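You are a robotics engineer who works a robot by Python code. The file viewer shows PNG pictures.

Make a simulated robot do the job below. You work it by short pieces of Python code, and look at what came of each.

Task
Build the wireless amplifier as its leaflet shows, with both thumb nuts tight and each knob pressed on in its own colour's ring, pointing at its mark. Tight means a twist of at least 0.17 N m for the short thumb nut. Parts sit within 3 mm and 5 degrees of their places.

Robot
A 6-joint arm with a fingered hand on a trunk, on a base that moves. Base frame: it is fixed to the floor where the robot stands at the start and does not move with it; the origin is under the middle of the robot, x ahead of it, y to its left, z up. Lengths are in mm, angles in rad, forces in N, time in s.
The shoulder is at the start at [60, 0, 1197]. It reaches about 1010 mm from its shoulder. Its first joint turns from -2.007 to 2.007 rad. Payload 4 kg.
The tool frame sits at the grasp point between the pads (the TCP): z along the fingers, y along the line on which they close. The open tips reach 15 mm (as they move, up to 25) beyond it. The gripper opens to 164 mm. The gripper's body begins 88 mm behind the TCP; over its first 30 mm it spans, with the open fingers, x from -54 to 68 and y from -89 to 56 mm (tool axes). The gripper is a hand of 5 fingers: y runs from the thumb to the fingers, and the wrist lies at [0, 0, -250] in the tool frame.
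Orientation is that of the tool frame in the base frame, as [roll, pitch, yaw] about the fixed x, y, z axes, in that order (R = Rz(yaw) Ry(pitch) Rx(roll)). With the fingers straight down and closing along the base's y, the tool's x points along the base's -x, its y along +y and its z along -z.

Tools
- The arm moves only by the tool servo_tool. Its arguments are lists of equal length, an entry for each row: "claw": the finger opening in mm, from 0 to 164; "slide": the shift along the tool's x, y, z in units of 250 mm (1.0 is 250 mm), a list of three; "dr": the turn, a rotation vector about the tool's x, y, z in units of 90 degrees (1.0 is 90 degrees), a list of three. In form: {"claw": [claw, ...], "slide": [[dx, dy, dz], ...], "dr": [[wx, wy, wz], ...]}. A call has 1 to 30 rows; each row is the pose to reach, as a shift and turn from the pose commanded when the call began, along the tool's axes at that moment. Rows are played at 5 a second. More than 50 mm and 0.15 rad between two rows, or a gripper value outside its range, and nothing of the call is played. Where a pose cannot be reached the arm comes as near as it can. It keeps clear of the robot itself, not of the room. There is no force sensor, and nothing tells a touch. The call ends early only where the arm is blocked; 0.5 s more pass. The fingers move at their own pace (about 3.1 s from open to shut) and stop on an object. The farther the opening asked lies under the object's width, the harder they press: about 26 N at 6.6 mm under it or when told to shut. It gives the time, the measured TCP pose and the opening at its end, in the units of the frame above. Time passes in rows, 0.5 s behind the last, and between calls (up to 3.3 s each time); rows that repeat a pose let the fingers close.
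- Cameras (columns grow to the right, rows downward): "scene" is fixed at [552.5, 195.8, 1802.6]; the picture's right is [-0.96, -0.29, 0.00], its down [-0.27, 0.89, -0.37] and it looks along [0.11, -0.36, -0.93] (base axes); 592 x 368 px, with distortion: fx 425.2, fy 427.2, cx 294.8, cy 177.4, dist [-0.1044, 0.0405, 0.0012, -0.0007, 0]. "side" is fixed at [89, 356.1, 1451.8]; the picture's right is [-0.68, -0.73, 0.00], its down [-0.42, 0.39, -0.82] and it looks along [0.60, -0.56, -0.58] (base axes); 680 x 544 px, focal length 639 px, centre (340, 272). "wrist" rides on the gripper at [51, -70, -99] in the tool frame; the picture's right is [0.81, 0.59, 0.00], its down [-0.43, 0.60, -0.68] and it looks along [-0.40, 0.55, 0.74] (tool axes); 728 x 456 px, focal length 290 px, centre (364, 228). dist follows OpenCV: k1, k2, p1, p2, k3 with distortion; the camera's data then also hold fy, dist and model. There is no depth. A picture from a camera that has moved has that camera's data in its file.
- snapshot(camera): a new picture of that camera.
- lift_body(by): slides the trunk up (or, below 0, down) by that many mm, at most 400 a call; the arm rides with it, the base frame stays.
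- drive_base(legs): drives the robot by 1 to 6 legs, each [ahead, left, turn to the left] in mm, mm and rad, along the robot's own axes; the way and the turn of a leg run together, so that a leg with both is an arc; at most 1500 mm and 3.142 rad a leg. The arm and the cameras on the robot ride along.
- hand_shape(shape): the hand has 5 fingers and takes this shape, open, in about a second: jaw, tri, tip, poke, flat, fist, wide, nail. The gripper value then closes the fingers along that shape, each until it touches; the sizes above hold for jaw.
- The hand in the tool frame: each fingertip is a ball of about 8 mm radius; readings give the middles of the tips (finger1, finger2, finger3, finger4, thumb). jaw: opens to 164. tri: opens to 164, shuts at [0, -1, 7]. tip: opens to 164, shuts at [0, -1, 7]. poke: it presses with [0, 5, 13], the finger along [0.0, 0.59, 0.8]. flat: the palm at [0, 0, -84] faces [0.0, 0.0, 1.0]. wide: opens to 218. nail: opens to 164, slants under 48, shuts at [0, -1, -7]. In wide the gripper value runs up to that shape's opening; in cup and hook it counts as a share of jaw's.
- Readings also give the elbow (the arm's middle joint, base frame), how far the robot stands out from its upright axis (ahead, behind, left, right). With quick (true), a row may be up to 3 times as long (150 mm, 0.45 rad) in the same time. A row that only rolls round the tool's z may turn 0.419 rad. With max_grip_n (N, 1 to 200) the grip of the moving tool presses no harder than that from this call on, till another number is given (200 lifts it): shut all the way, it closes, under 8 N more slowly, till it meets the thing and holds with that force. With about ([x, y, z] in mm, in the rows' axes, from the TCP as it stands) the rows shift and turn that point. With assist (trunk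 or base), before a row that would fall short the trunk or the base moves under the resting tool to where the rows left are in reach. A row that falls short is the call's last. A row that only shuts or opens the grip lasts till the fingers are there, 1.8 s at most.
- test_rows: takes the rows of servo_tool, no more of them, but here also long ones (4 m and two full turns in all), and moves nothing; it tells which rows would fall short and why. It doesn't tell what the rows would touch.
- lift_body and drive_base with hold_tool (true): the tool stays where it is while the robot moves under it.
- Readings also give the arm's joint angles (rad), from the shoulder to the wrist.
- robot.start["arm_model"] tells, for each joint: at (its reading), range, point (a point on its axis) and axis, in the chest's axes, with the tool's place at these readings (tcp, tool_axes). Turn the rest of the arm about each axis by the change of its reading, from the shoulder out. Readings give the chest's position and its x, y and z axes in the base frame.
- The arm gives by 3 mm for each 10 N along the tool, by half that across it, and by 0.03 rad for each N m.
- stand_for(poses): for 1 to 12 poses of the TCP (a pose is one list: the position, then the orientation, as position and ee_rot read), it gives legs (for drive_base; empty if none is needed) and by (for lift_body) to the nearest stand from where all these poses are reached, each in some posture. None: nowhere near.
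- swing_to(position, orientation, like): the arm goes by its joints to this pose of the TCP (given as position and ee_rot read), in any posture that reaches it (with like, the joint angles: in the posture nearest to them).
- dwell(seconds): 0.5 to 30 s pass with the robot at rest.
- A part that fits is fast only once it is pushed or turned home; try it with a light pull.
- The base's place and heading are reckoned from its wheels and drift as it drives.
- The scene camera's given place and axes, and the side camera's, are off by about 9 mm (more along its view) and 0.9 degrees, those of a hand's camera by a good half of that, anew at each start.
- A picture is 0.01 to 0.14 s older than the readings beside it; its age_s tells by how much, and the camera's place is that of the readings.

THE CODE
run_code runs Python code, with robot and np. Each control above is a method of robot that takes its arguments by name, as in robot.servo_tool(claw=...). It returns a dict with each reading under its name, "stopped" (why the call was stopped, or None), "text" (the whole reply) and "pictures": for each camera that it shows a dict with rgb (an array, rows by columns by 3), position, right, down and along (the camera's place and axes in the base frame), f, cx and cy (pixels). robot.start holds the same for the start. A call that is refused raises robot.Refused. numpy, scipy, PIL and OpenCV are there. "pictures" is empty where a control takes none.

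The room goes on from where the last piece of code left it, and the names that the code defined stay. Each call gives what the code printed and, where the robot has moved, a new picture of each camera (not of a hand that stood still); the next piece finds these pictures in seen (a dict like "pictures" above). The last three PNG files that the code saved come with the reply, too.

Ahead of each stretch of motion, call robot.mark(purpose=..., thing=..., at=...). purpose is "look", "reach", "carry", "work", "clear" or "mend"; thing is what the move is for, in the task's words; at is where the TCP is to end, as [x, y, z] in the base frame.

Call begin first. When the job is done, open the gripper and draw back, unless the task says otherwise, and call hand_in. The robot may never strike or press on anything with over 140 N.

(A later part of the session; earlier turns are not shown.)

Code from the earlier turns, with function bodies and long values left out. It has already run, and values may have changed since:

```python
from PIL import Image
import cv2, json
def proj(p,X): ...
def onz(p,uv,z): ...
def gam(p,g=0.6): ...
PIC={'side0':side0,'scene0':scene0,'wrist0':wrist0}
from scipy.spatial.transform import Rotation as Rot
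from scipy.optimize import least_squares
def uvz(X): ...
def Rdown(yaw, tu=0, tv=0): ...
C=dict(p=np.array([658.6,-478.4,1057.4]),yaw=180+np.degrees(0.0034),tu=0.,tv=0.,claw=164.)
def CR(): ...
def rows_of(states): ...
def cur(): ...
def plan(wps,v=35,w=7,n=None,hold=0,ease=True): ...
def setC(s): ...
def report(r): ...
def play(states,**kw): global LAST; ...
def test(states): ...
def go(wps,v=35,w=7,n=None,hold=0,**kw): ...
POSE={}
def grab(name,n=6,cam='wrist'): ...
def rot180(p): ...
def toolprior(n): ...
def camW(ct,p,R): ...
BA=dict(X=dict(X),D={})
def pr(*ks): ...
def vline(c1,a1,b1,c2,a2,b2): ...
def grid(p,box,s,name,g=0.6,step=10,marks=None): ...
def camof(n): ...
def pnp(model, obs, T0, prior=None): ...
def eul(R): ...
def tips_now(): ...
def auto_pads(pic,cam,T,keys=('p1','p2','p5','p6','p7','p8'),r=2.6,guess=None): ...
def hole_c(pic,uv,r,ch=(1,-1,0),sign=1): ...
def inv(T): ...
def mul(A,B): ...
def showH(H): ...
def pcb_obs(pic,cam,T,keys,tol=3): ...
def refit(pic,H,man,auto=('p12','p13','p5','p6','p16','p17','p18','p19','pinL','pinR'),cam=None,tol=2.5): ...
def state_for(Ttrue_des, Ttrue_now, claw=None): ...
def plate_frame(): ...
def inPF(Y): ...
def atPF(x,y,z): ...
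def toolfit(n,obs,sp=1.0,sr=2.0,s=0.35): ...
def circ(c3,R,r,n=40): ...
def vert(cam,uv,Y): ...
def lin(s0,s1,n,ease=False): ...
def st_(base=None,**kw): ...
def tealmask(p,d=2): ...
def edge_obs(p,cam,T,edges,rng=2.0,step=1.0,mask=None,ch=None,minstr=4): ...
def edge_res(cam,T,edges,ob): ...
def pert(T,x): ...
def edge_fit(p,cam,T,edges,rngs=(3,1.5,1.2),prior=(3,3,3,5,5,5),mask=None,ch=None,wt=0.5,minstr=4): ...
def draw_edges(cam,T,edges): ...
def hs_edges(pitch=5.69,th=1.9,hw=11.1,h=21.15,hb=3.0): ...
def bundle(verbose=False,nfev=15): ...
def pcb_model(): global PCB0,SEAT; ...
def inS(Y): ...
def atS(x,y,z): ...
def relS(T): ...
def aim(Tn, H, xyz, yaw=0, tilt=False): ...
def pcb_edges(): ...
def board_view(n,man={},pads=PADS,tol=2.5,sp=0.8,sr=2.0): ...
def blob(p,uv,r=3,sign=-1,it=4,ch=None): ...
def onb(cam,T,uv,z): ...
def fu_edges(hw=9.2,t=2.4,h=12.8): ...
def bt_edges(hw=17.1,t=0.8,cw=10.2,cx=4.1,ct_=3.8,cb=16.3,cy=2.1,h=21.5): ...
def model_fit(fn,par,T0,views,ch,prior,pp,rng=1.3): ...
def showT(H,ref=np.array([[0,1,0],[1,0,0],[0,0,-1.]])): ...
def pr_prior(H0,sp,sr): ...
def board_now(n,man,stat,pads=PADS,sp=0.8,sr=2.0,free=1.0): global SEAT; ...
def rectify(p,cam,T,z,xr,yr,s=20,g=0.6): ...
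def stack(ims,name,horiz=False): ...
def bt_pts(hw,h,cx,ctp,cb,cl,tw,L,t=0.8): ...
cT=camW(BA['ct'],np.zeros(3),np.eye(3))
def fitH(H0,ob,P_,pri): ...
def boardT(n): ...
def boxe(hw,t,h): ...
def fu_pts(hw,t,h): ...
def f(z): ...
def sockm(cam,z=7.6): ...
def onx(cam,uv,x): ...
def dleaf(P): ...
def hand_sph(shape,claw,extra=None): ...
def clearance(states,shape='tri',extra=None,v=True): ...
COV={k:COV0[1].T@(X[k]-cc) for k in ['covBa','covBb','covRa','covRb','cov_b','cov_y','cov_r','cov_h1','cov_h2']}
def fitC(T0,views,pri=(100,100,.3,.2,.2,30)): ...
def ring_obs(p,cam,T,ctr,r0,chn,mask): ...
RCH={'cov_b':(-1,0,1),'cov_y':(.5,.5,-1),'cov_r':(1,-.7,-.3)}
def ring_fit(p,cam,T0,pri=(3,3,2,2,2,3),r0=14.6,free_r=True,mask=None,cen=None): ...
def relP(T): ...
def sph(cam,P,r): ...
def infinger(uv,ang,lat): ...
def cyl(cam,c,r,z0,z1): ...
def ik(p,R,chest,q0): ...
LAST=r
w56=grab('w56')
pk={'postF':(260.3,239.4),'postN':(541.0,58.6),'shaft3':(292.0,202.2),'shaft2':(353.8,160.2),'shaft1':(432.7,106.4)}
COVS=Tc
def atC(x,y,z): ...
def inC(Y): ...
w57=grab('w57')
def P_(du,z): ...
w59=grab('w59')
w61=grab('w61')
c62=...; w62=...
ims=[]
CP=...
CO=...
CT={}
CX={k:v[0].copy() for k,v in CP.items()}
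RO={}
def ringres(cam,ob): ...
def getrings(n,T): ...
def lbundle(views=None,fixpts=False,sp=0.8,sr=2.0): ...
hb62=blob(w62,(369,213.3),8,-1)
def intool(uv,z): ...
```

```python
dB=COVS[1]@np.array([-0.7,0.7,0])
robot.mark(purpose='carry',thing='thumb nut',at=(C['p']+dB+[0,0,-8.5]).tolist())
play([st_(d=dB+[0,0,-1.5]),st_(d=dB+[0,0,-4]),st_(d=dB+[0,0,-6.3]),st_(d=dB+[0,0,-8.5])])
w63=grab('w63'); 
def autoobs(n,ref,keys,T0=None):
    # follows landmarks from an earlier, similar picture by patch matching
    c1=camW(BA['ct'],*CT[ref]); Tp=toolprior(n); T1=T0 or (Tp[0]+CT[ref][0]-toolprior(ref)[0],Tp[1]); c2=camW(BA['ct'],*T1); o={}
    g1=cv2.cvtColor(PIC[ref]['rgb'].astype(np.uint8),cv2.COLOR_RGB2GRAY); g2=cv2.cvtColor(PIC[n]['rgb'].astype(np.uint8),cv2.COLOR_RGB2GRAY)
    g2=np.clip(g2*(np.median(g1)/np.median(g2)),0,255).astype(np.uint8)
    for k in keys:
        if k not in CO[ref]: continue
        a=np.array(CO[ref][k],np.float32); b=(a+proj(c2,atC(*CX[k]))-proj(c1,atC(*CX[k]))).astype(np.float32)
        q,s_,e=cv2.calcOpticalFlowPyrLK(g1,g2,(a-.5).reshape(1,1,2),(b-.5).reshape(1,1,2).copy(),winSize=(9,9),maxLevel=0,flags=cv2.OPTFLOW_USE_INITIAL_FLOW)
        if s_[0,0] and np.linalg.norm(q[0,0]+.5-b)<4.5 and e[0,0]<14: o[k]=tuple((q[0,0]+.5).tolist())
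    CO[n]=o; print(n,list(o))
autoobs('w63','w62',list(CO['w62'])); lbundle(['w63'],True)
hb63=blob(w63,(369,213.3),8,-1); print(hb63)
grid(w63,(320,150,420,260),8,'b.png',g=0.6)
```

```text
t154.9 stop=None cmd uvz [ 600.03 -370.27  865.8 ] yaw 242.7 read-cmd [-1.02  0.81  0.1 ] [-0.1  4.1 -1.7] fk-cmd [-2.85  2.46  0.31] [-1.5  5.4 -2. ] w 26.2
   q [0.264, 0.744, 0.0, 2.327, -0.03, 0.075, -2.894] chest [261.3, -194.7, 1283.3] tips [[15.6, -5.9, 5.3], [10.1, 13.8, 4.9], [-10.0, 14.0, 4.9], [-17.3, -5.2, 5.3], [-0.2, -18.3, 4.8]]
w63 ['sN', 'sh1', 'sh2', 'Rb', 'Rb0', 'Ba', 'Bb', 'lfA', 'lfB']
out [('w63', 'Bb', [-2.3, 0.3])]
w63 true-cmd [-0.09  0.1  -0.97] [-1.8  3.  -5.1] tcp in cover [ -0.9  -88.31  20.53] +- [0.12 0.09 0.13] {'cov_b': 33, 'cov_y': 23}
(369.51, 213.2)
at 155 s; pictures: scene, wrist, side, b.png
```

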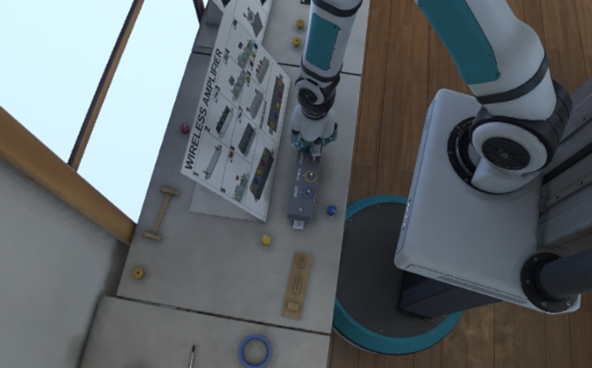

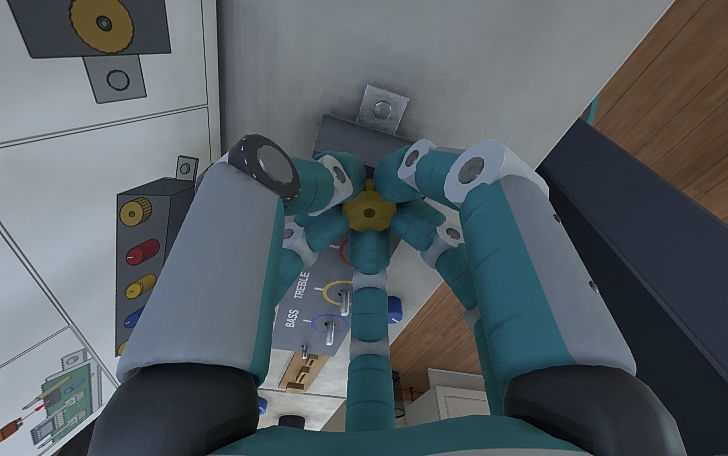

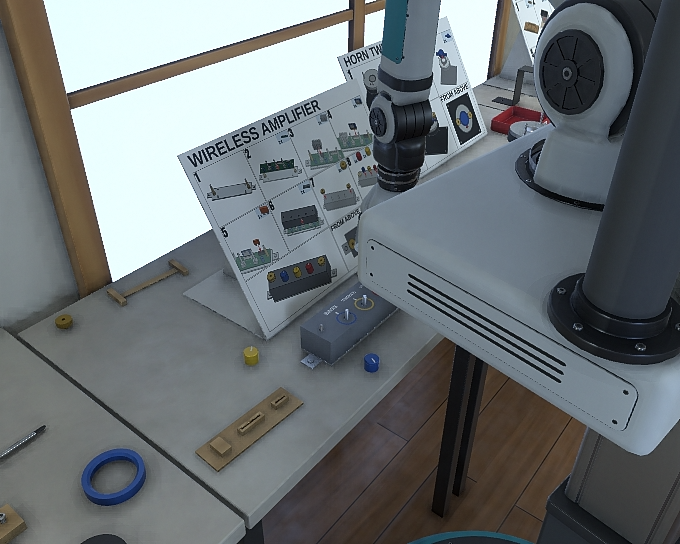

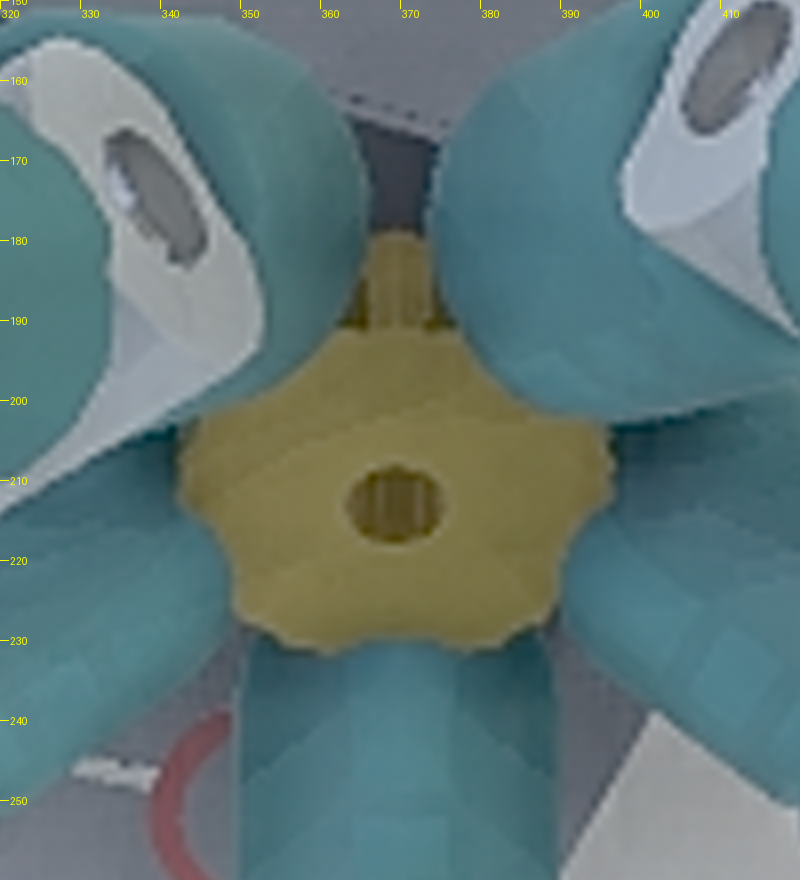

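```python
robot.mark(purpose='work',thing='thumb nut',at=(C['p']+[0,0,-3]).tolist())
dB=COVS[1]@np.array([0.1,0.3,0])
play([st_(d=dB+[0,0,-1.5]),st_(d=dB+[0,0,-3])])
w64=grab('w64'); autoobs('w64','w63',list(CO['w63'])); lbundle(['w64'],True)
hb64=blob(w64,(369,213.3),8,-1); print(hb64)
grid(w64,(320,150,420,260),8,'b.png',g=0.6)
```

```text
t155.5 stop=None cmd uvz [ 600.12 -369.97  862.8 ] yaw 242.7 read-cmd [-0.07  0.76  1.1 ] [-2.8  3.3 -3.7] fk-cmd [-2.51  2.07  2.79] [-2.   3.1 -4. ] w 26.3
   q [0.264, 0.747, 0.0, 2.325, -0.03, 0.072, -2.892] chest [260.8, -194.5, 1283.5] tips [[15.6, -5.9, 5.3], [10.1, 13.8, 4.9], [-10.0, 14.0, 4.9], [-17.3, -5.2, 5.3], [-0.2, -18.3, 4.8]]
w64 ['sN', 'sh1', 'sh2', 'Rb', 'Rb0', 'Ba', 'Bb', 'lfA', 'lfB']
out [('w64', 'Bb', [-2.4, 0.3])]
w64 true-cmd [-0.13 -0.14  1.31] [-1.9  2.  -5.4] tcp in cover [ -0.85 -88.25  19.81] +- [0.11 0.09 0.13] {'cov_b': 33, 'cov_y': 23}
(369.63, 213.99)
at 156 s; pictures: scene, wrist, side, b.png
```

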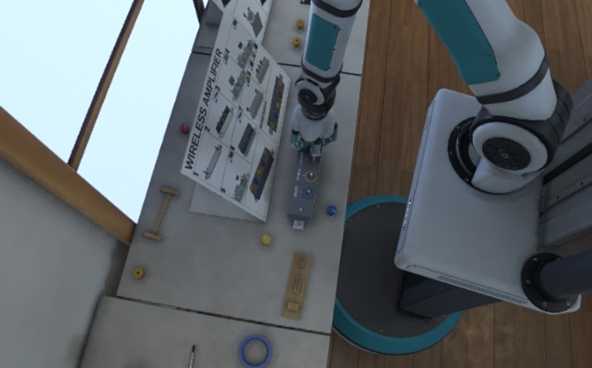

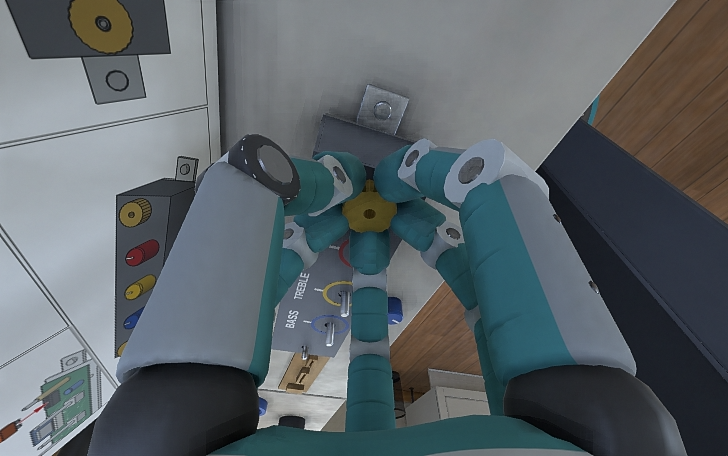

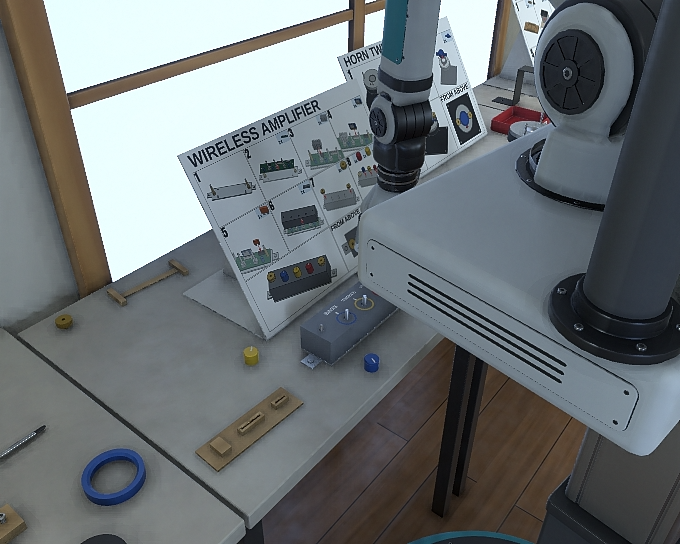

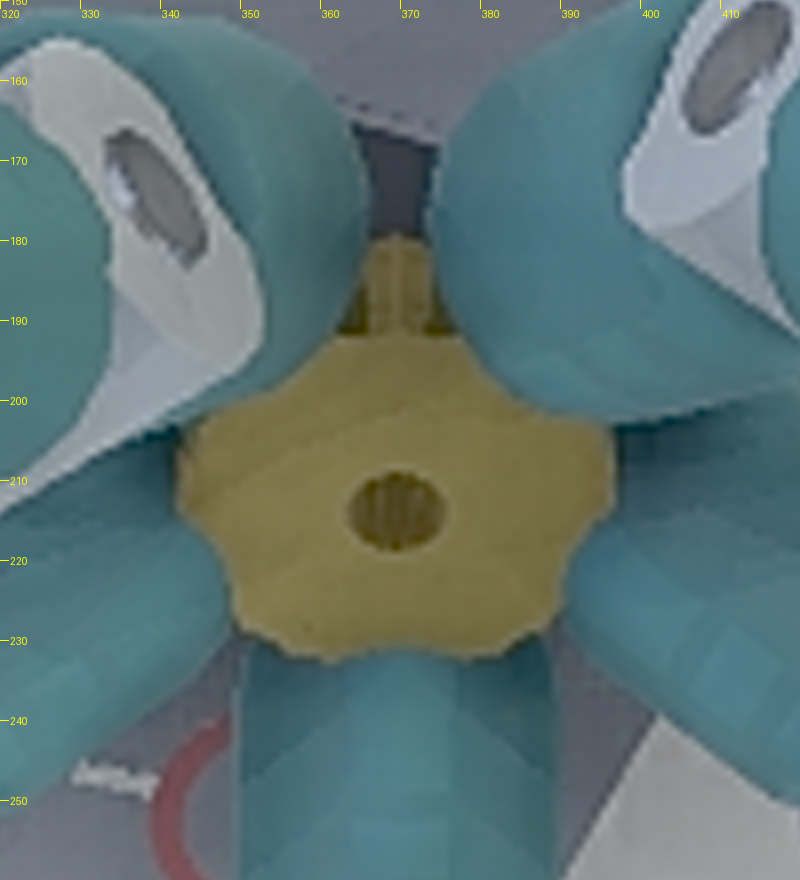

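```python
def rows_of(states):
    R0=CR(); p0=C['p']; dr=[]
    for s in states:
        if abs(s[4]-C['tu'])<1e-6 and abs(s[5]-C['tv'])<1e-6 and abs(s[4])+abs(s[5])<0.01: dr.append([0,0,float(-(s[3]-C['yaw'])/90)])
        else: dr.append((Rot.from_matrix(R0.T@Rdown(*s[3:6])).as_rotvec()/(np.pi/2)).tolist())
    return dict(claw=[float(np.clip(s[6],0,164)) for s in states],slide=[(R0.T@(s[:3]-p0)/250).tolist() for s in states],dr=dr)
def roll(s0,y1,step=23.5,**kw):
    D=y1-s0[3]; N=int(np.ceil(abs(D)/step+1.0)); w=np.ones(N); w[0]=w[-1]=0.5; t=np.cumsum(w)/w.sum()
    return [st_(s0,yaw=s0[3]+D*a,**kw) for a in t]
rows=roll(cur(),-90); print(len(rows),clearance(rows,'jaw')); r=robot.test_rows(**rows_of(rows)); print(r['text'][:200])
if 'every row' in r['text']:
    robot.mark(purpose='work',thing='thumb nut',at=C['p'].tolist())
    play(rows)
    w65=grab('w65'); Image.fromarray(gam(w65,0.7)).resize((1456,912),Image.BICUBIC).save('a.png')
    hb65=blob(w65,(369,213.3),8,-1); print(hb65)
    grid(w65,(320,150,420,260),8,'b.png',g=0.6)
```

```text
(600,-369,862|231|74) (600,-369,862|209|72) (600,-369,862|187|73) (600,-369,862|165|76) (600,-369,862|142|73) (600,-369,862|120|72) (600,-369,862|98|75) (600,-369,862|76|73) (600,-369,862|54|72) (600,-369,862|31|75) (600,-369,862|9|74) (600,-369,862|-12|60) (600,-369,862|-34|49) (600,-369,862|-56|48) (600,-369,862|-78|55) (600,-369,862|-90|61)
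16 48.64663517721155
every row is in reach
fingertips at the last pose, as now bent (base frame): [[651.0, -297.0, 858.0], [631.0, -291.0, 858.0], [631.0, -271.0, 858.0], [650.0, -264.0, 858.0], [663.0, -281.0, 858.0]]
t159.2 stop=None cmd uvz [ 600.12 -369.97  862.8 ] yaw -90.0 read-cmd [-0.6  -0.17  0.6 ] [ 2.   2.6 -4.2] fk-cmd [-1.38  1.69  1.97] [ 2.2  0.1 -3.1] w 26.2
   q [0.267, 0.749, 0.0, 2.323, 0.038, 0.07, 2.843] chest [261.1, -194.7, 1283.3] tips [[16.9, -5.1, 4.2], [10.1, 13.8, 4.9], [-10.0, 14.0, 4.9], [-17.3, -5.2, 5.3], [-0.2, -18.3, 4.8]]
(369.66, 214.38)
at 159 s; pictures: scene, wrist, side, a.png, b.png
```

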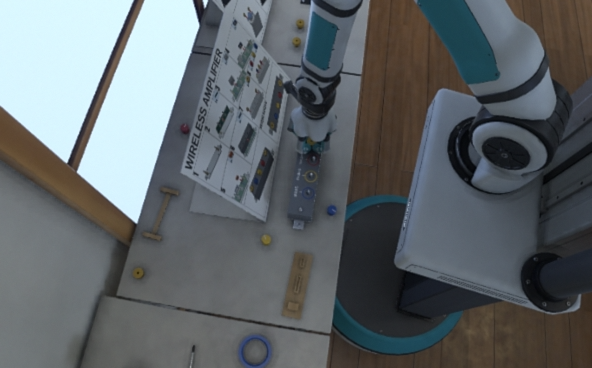

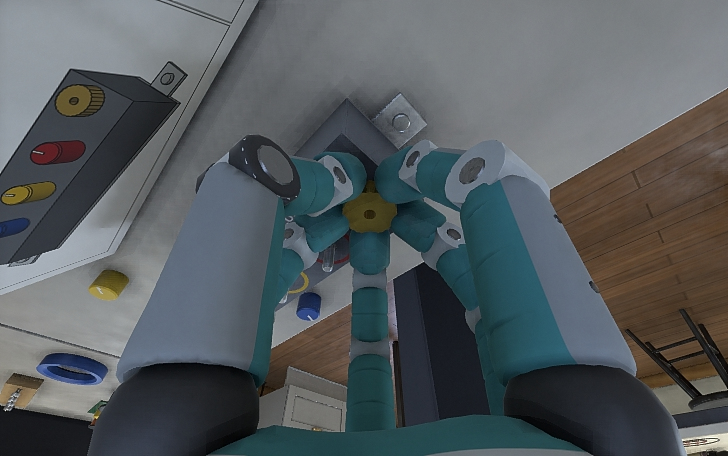

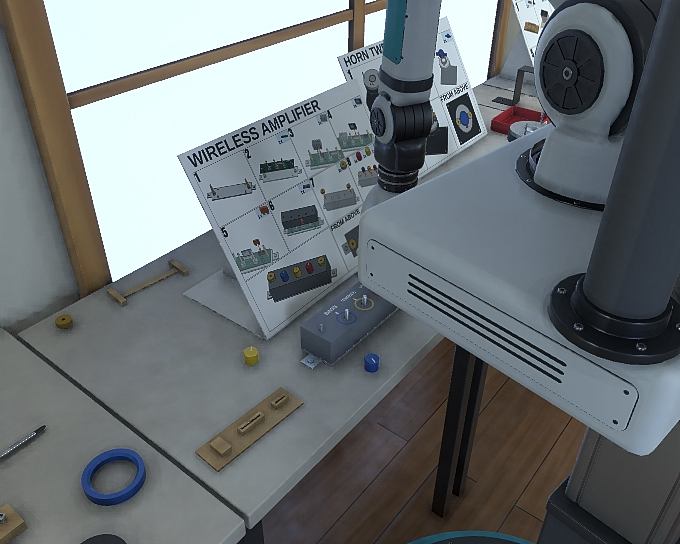

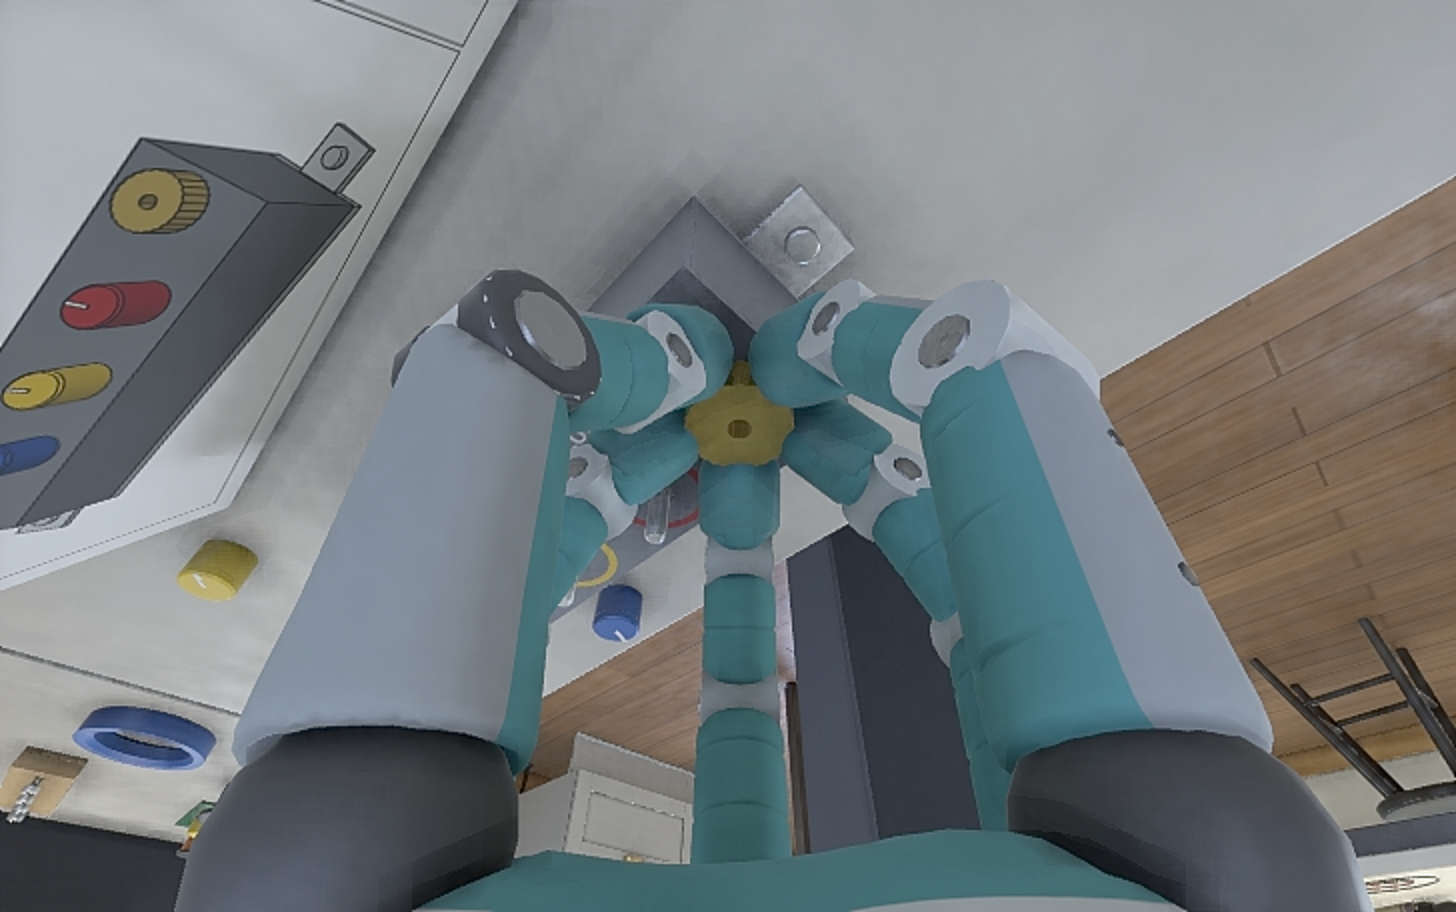

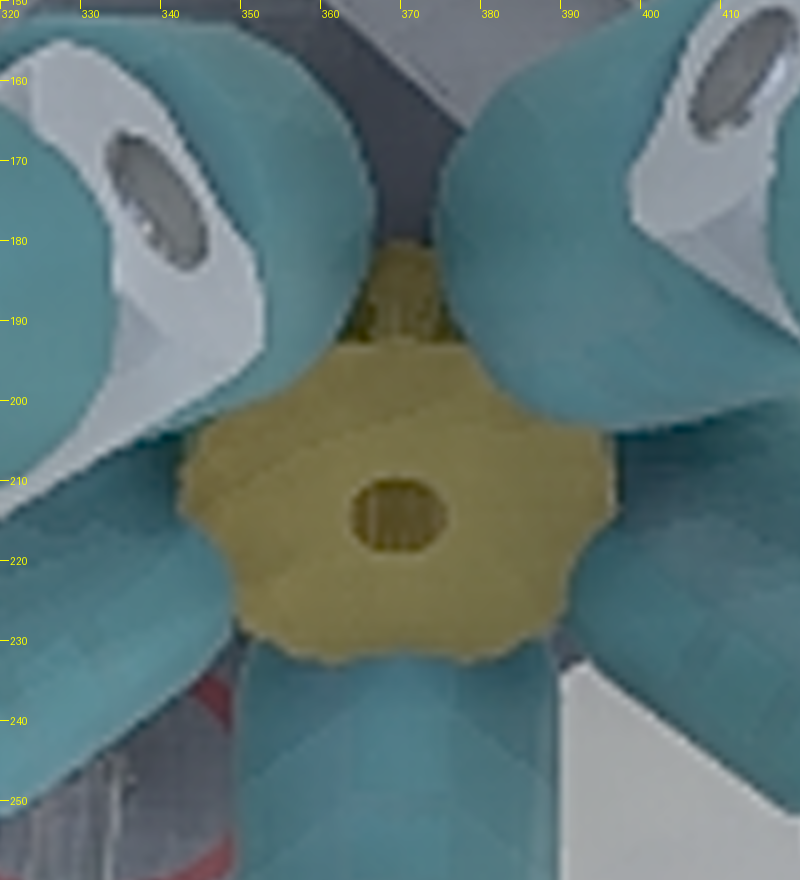

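```python
grid(w65,(325,88,385,145),10,'a.png',g=0.6); grid(w65,(275,240,350,310),8,'b.png',g=0.6)
stack([Image.open('a.png'),Image.open('b.png')],'a.png',True)
c65=camof('w65'); print({k:proj(c65,atC(*CX[k])).round(1) for k in CX}, blob(w65,(74,100.7),3,-1))
```

```text
{'sF': array([369.4, 202. ]), 'sN': array([202.2, 332.2]), 'sh1': array([244. , 324.9]), 'sh2': array([280.5, 299.3]), 'sh3': array([326.9, 266.9]), 'Ra': array([427.2, 207.3]), 'Rb': array([341.9, 129.3]), 'Ba': array([233.2, 338.7]), 'Bb': array([161.6, 312.4]), 'Rb0': array([347. ,  95.4]), 'Ra0': array([416.7, 165.2]), 'lfA': array([ 181.5, -144. ]), 'lfB': array([72.3, 94.8])} (72.08, 99.31)
at 159 s; pictures: b.png, a.png
```

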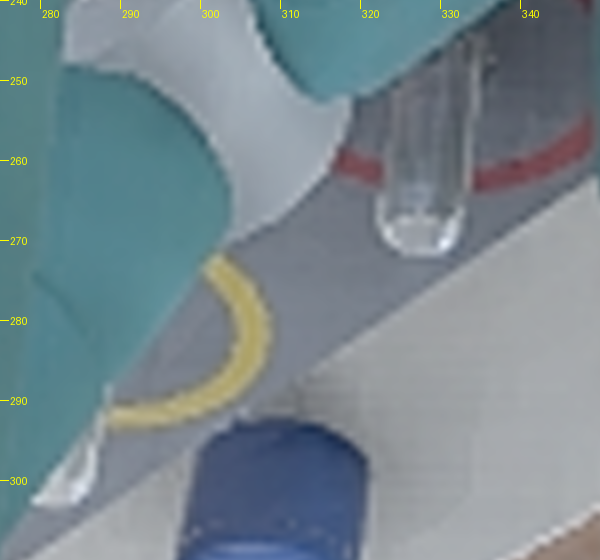

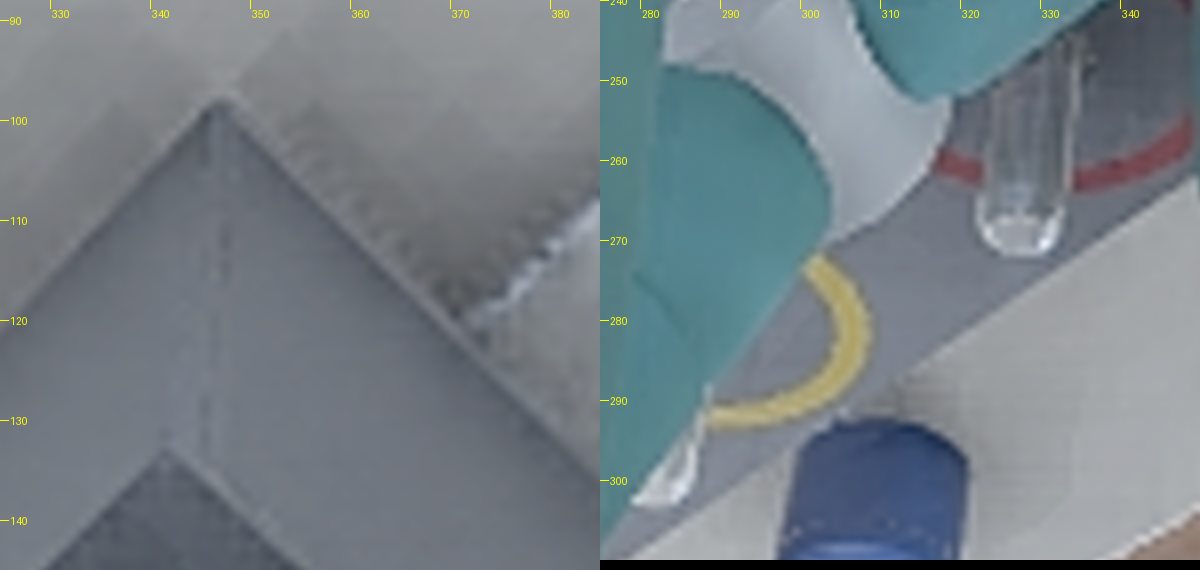

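```python
grid(w65,(50,78,110,122),12,'a.png',g=0.7)
CO['w65']={'Rb':(341.6,132.8),'Rb0':(347.1,97.5),'sh3':(327.3,269.3),'lfB':(74.1,100.6)}
lbundle(['w65'],True)
def nutz(n,hb,st='sF'):
    cam=camW(BA['ct'],*CT[n]); o=inC(cam['position']); d=inC(onz(cam,hb,800.))-o
    t=((CX[st][:2]-o[:2])@d[:2])/(d[:2]@d[:2]); P=o+d*t; print(n,'nut top z %.2f'%P[2],'side miss',(P[:2]-CX[st][:2]).round(2)); return P[2]
for n,h in(('w63',hb63),('w64',hb64),('w65',hb65)): nutz(n,h)
```

```text
out [('w65', 'Rb0', [-0.3, 0.9])]
w65 true-cmd [ 0.44 -0.21  0.62] [ 3.   1.8 -6.3] tcp in cover [ -0.28 -88.32  19.12] +- [0.13 0.12 0.18] {'cov_y': 13}
w63 nut top z 17.30 side miss [-0.3 -0.1]
w64 nut top z 17.18 side miss [-0.27 -0.1 ]
w65 nut top z 16.49 side miss [-0.07 -0.07]
at 159 s; pictures: a.png
```

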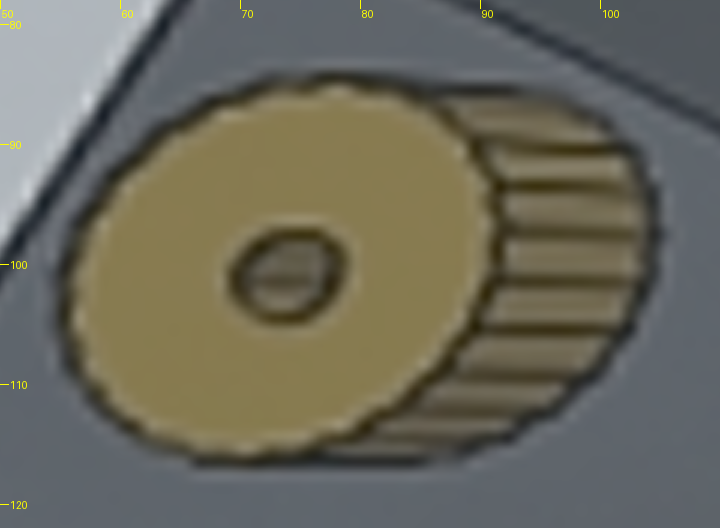

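```python
ZC=COVS[0][2]+0.7
def rewind(y0,zg=18.3,zp=16.6,grip=12,op=31,lift=24.0):
    s=cur(); z=lambda h:np.r_[s[:2],ZC+h]
    rows=[st_(p=z(max(s[2]-ZC+1.5,19)),claw=op),st_(p=z(20.5),claw=op),st_(p=z(lift),claw=op,yaw=s[3]+7)]
    rows+=roll(rows[-1],y0-6)
    rows+=[st_(p=z(zg+1.2),yaw=y0,claw=op),st_(p=z(zg),yaw=y0,claw=op-4),st_(p=z(zg),yaw=y0,claw=10),st_(p=z(zp),yaw=y0,claw=10)]
    robot.mark(purpose='reach',thing='thumb nut',at=rows[-1][:3].tolist())
    return play(rows,max_grip_n=grip)
def turn(y1,step=23.5):
    robot.mark(purpose='work',thing='thumb nut',at=C['p'].tolist()); return play(roll(cur(),y1,step))
rewind(222)
w66=grab('w66'); hb66=blob(w66,(369,212),8,-1); print(hb66)
grid(w66,(320,150,420,260),6,'b.png',g=0.6)
```

```text
t168.7 stop=None cmd uvz [ 600.12 -369.97  861.58] yaw 222.0 read-cmd [-0.93  1.08  0.62] [-1.1  0.3 -0.4] fk-cmd [-1.82  2.2   0.88] [-0.9 -0.9  1.4] w 27.4
   q [0.265, 0.756, 0.0, 2.323, 0.0, 0.061, -2.567] chest [261.3, -194.4, 1283.4] tips [[19.8, -6.8, 6.1], [14.0, 16.7, 6.2], [-13.3, 17.2, 6.7], [-19.8, -7.7, 6.0], [0.0, -20.7, 6.7]]
(370.28, 216.81)
at 169 s; pictures: scene, wrist, side, b.png
```

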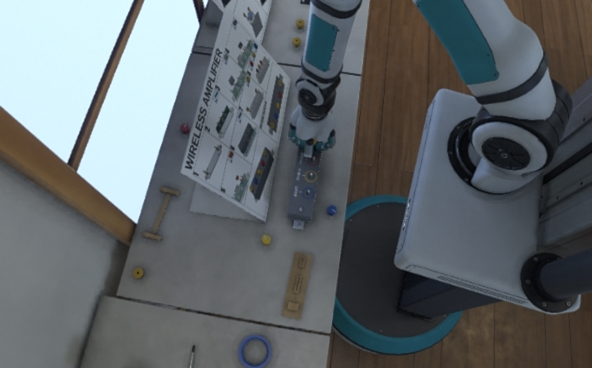

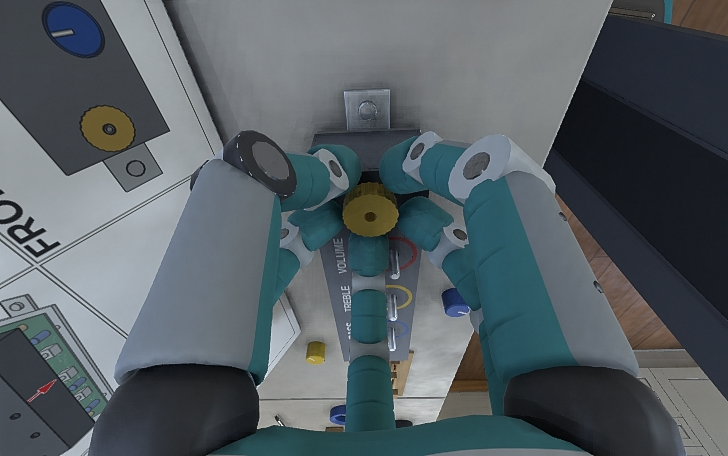

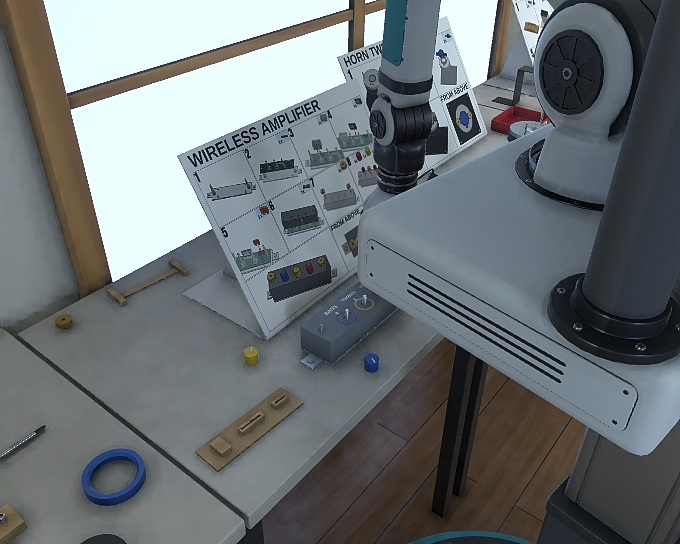

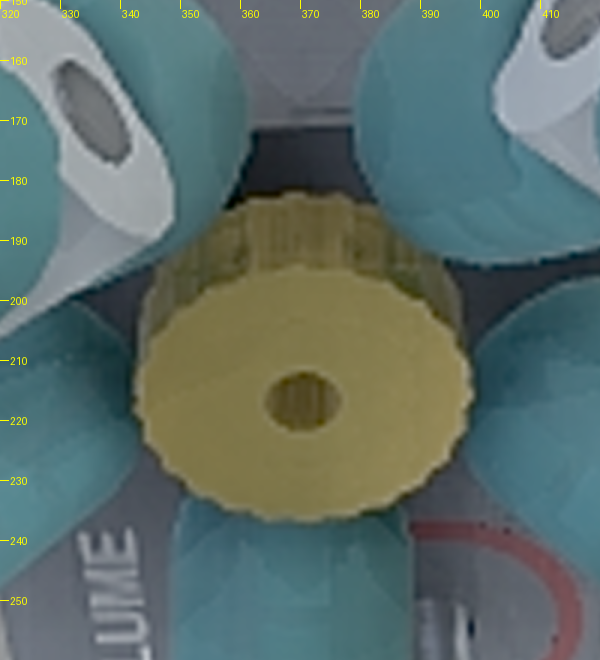

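```python
c66=camof('w66'); print({k:proj(c66,atC(*CX[k])).round(1) for k in CX})
grid(w66,(300,80,435,150),8,'a.png',g=0.6); grid(w66,(330,230,440,370),7,'b.png',g=0.6)
print(blob(w66,(110,129),5,-1)); print(tips_now()); print(LAST['text'][:400])
```

```text
{'sF': array([368.1, 204.3]), 'sN': array([375.5, 364.7]), 'sh1': array([390.6, 348.3]), 'sh2': array([391.6, 317.3]), 'sh3': array([393.2, 274.4]), 'Ra': array([430.9, 164.8]), 'Rb': array([300.9, 170.4]), 'Ba': array([406.8, 359.4]), 'Bb': array([343.4, 360.6]), 'Rb0': array([312.8, 131.3]), 'Ra0': array([418. , 126.1]), 'lfA': array([105.8, 124.8]), 'lfB': array([183. , 267.7])}
(113.11, 128.34)
[[ 20.9   -5.61   7.58]
 [ 12.94  18.17   6.58]
 [-13.23  18.83   6.58]
 [-20.88  -5.55   7.58]
 [ -0.36 -19.37   7.58]]
t: 168.7
position: [644.7, -281.9, 862.2]
ee_rot: [-3.141, -0.001, -2.409]
width: 27.4
shape: jaw
fingertips: [[19.8, -6.8, 6.1], [14.0, 16.7, 6.2], [-13.3, 17.2, 6.7], [-19.8, -7.7, 6.0], [0.0, -20.7, 6.7]]
joint angles: [0.265, 0.756, 0.0, 2.323, 0.0, 0.061, -2.567]
elbow: [582.6, -265.9, 1512.5]
joints allow a turn about the tool's z of: [5.76, -0.524]
trunk travel left (down, up): [-812.0, 178
at 171 s; pictures: scene, wrist, side, a.png, b.png
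```

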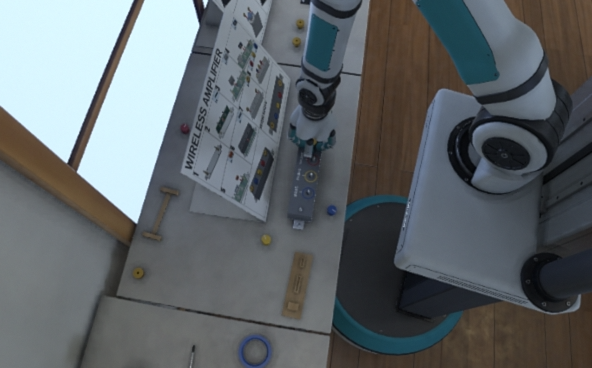

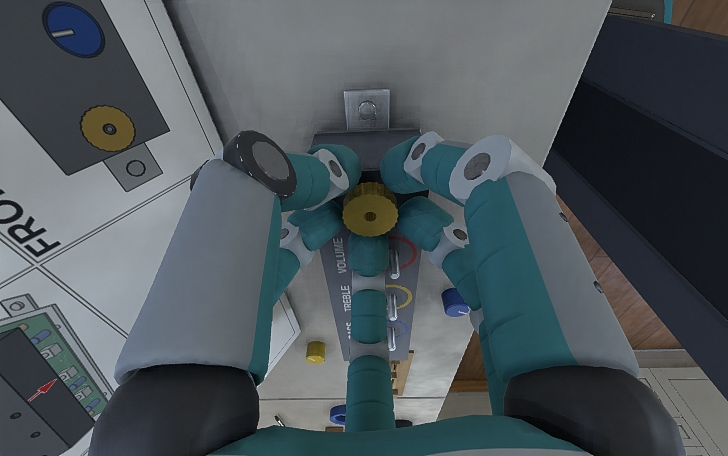

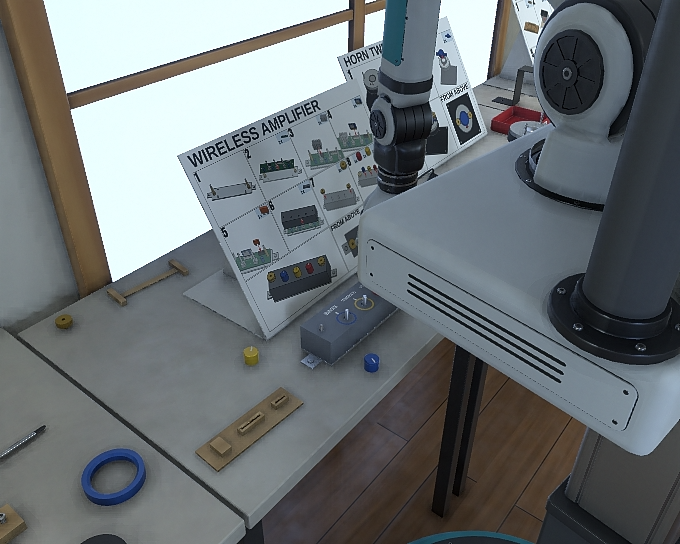

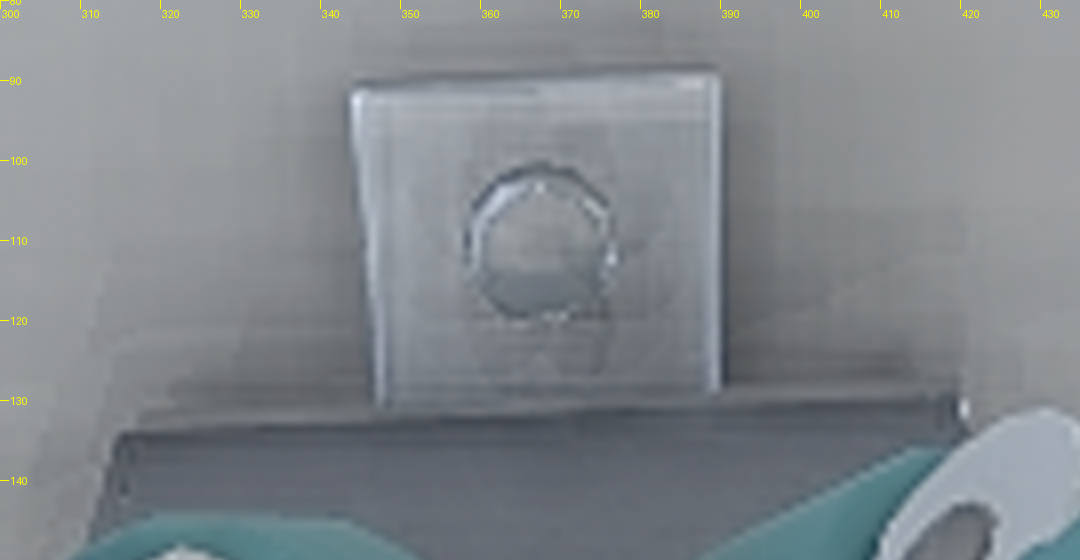

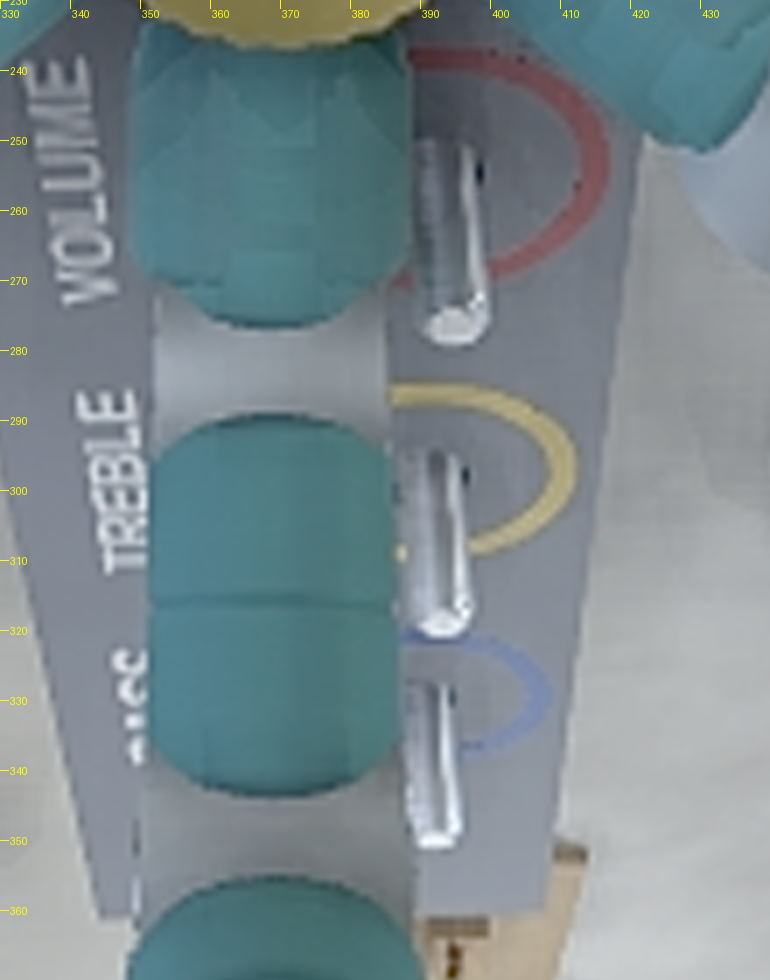

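```python
CO['w66']={'Rb0':(314.5,134.2),'Ra0':(420,129.2),'sh3':(394.5,276.6),'sh2':(392.9,319.2),'sh1':(391.9,350.2),'Ba':(407.7,360.2),'Bb':(344.0,361.2),'lfA':(110.2,128.8)}
lbundle(['w66'],True); nutz('w66',hb66)
w66b=grab('w66b'); grid(w66b,(320,150,420,260),6,'b.png',g=0.6)
```

```text
out []
w66 true-cmd [ 0.2  -0.21 -0.24] [-0.6 -1.7  1.5] tcp in cover [ -0.53 -88.32  17.04] +- [0.12 0.1  0.12] {'cov_b': 20, 'cov_y': 22, 'cov_r': 14}
w66 nut top z 16.16 side miss [-0.05  0.  ]
at 173 s; pictures: b.png
```

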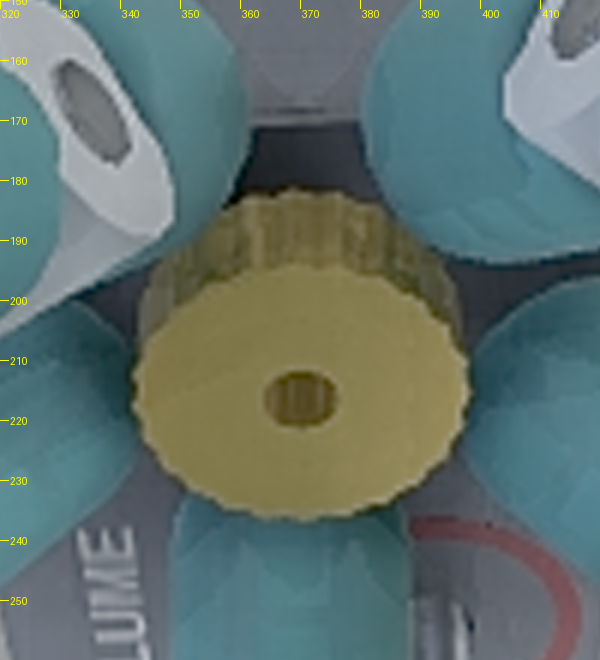

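```python
robot.mark(purpose='reach',thing='thumb nut',at=(C['p']+[0,0,2]).tolist())
play([st_(d=[0,0,2.0],claw=10),st_(d=[0,0,2.0],claw=0)])
w67=grab('w67'); hb67=blob(w67,(369,214),8,-1); print(hb67)
grid(w67,(320,150,420,260),6,'b.png',g=0.6)
```

```text
t174.4 stop=None cmd uvz [ 600.12 -369.97  863.58] yaw 222.0 read-cmd [-0.8   1.27 -1.38] [-1.1  0.3 -0.4] fk-cmd [-1.5   1.91  0.61] [-1.  -0.8  2.4] w 20.9
   q [0.265, 0.75, 0.0, 2.325, -0.002, 0.065, -2.566] chest [261.5, -194.6, 1283.3] tips [[17.4, -5.3, 6.6], [9.9, 14.5, 6.2], [-10.1, 15.3, 5.8], [-16.4, -6.5, 6.4], [-0.8, -18.0, 6.5]]
(369.61, 215.2)
at 174 s; pictures: scene, wrist, side, b.png
```

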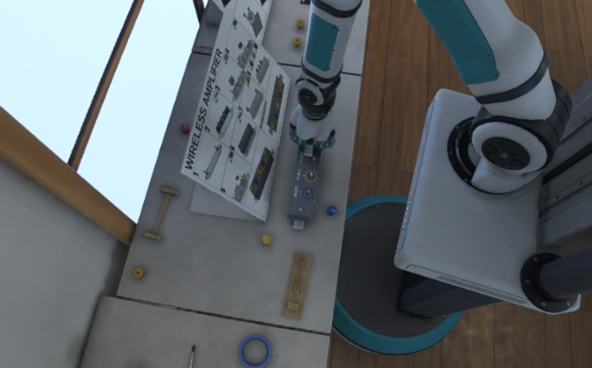

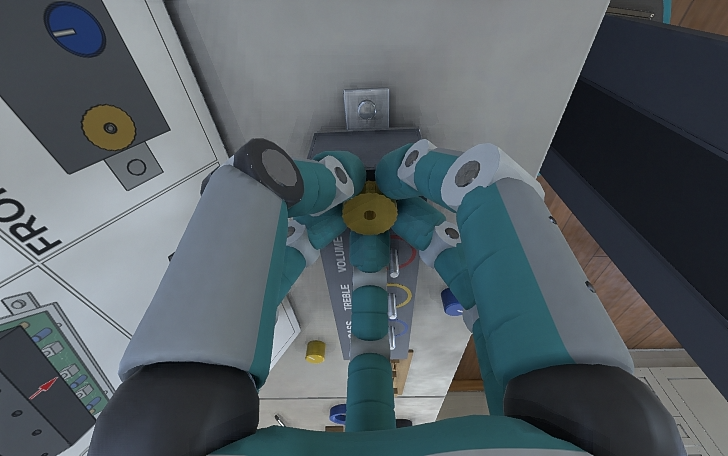

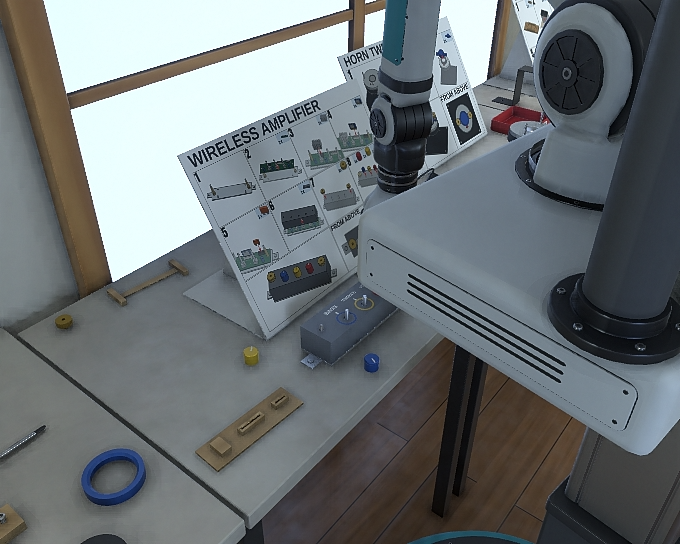

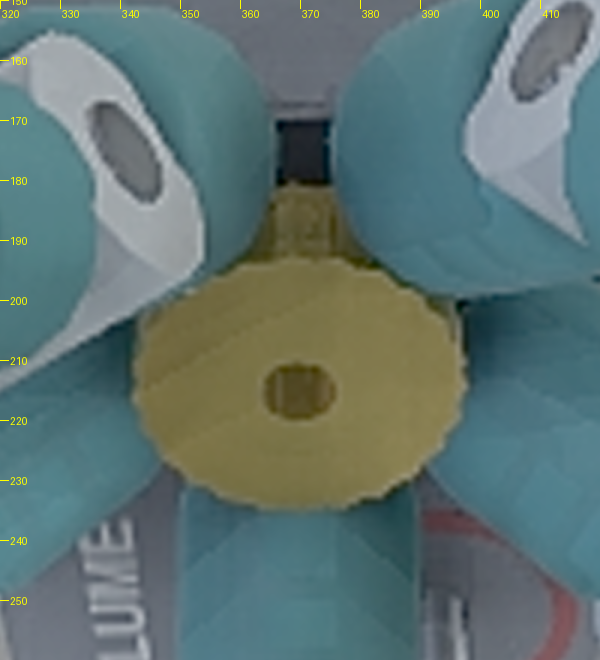

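```python
autoobs('w67','w66',list(CO['w66'])); lbundle(['w67'],True); nutz('w67',hb67)
turn(-95)
w68=grab('w68'); hb68=blob(w68,(369,214),8,-1); print(hb68)
autoobs('w68','w65',list(CO['w65'])); lbundle(['w68'],True); nutz('w68',hb68)
grid(w68,(320,150,420,260),6,'b.png',g=0.6)
```

```text
w67 ['Rb0', 'Ra0', 'sh3', 'sh2', 'Ba', 'Bb', 'lfA']
out []
w67 true-cmd [-0.12 -0.26 -0.98] [-1.6 -1.   1.4] tcp in cover [ -0.84 -88.37  18.3 ] +- [0.12 0.11 0.12] {'cov_b': 19, 'cov_y': 21, 'cov_r': 9}
w67 nut top z 16.23 side miss [-0.08  0.  ]
t178.7 stop=None cmd uvz [ 600.12 -369.97  863.58] yaw -95.0 read-cmd [-0.7   1.25 -1.38] [5.3 3.2 4.1] fk-cmd [-0.82  0.65  0.64] [ 3.1 -0.8  2. ] w 20.7
   q [0.267, 0.75, 0.0, 2.325, 0.054, 0.066, 2.909] chest [262.6, -196.1, 1283.4] tips [[16.1, -6.5, 7.0], [11.1, 13.6, 6.6], [-10.8, 13.9, 5.8], [-16.4, -6.5, 6.4], [-0.8, -18.0, 6.5]]
(370.17, 214.22)
w68 ['Rb', 'Rb0', 'sh3', 'lfB']
out [('w68', 'Rb0', [-0.5, 1.2]), ('w68', 'lfB', [-0.2, -1.2])]
w68 true-cmd [ 0.34  0.27 -1.24] [3.  0.7 2.1] tcp in cover [ -0.37 -87.85  18.04] +- [0.14 0.15 0.2 ] {'cov_y': 19}
w68 nut top z 15.78 side miss [-0.02 -0.02]
at 179 s; pictures: scene, wrist, side, b.png
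```

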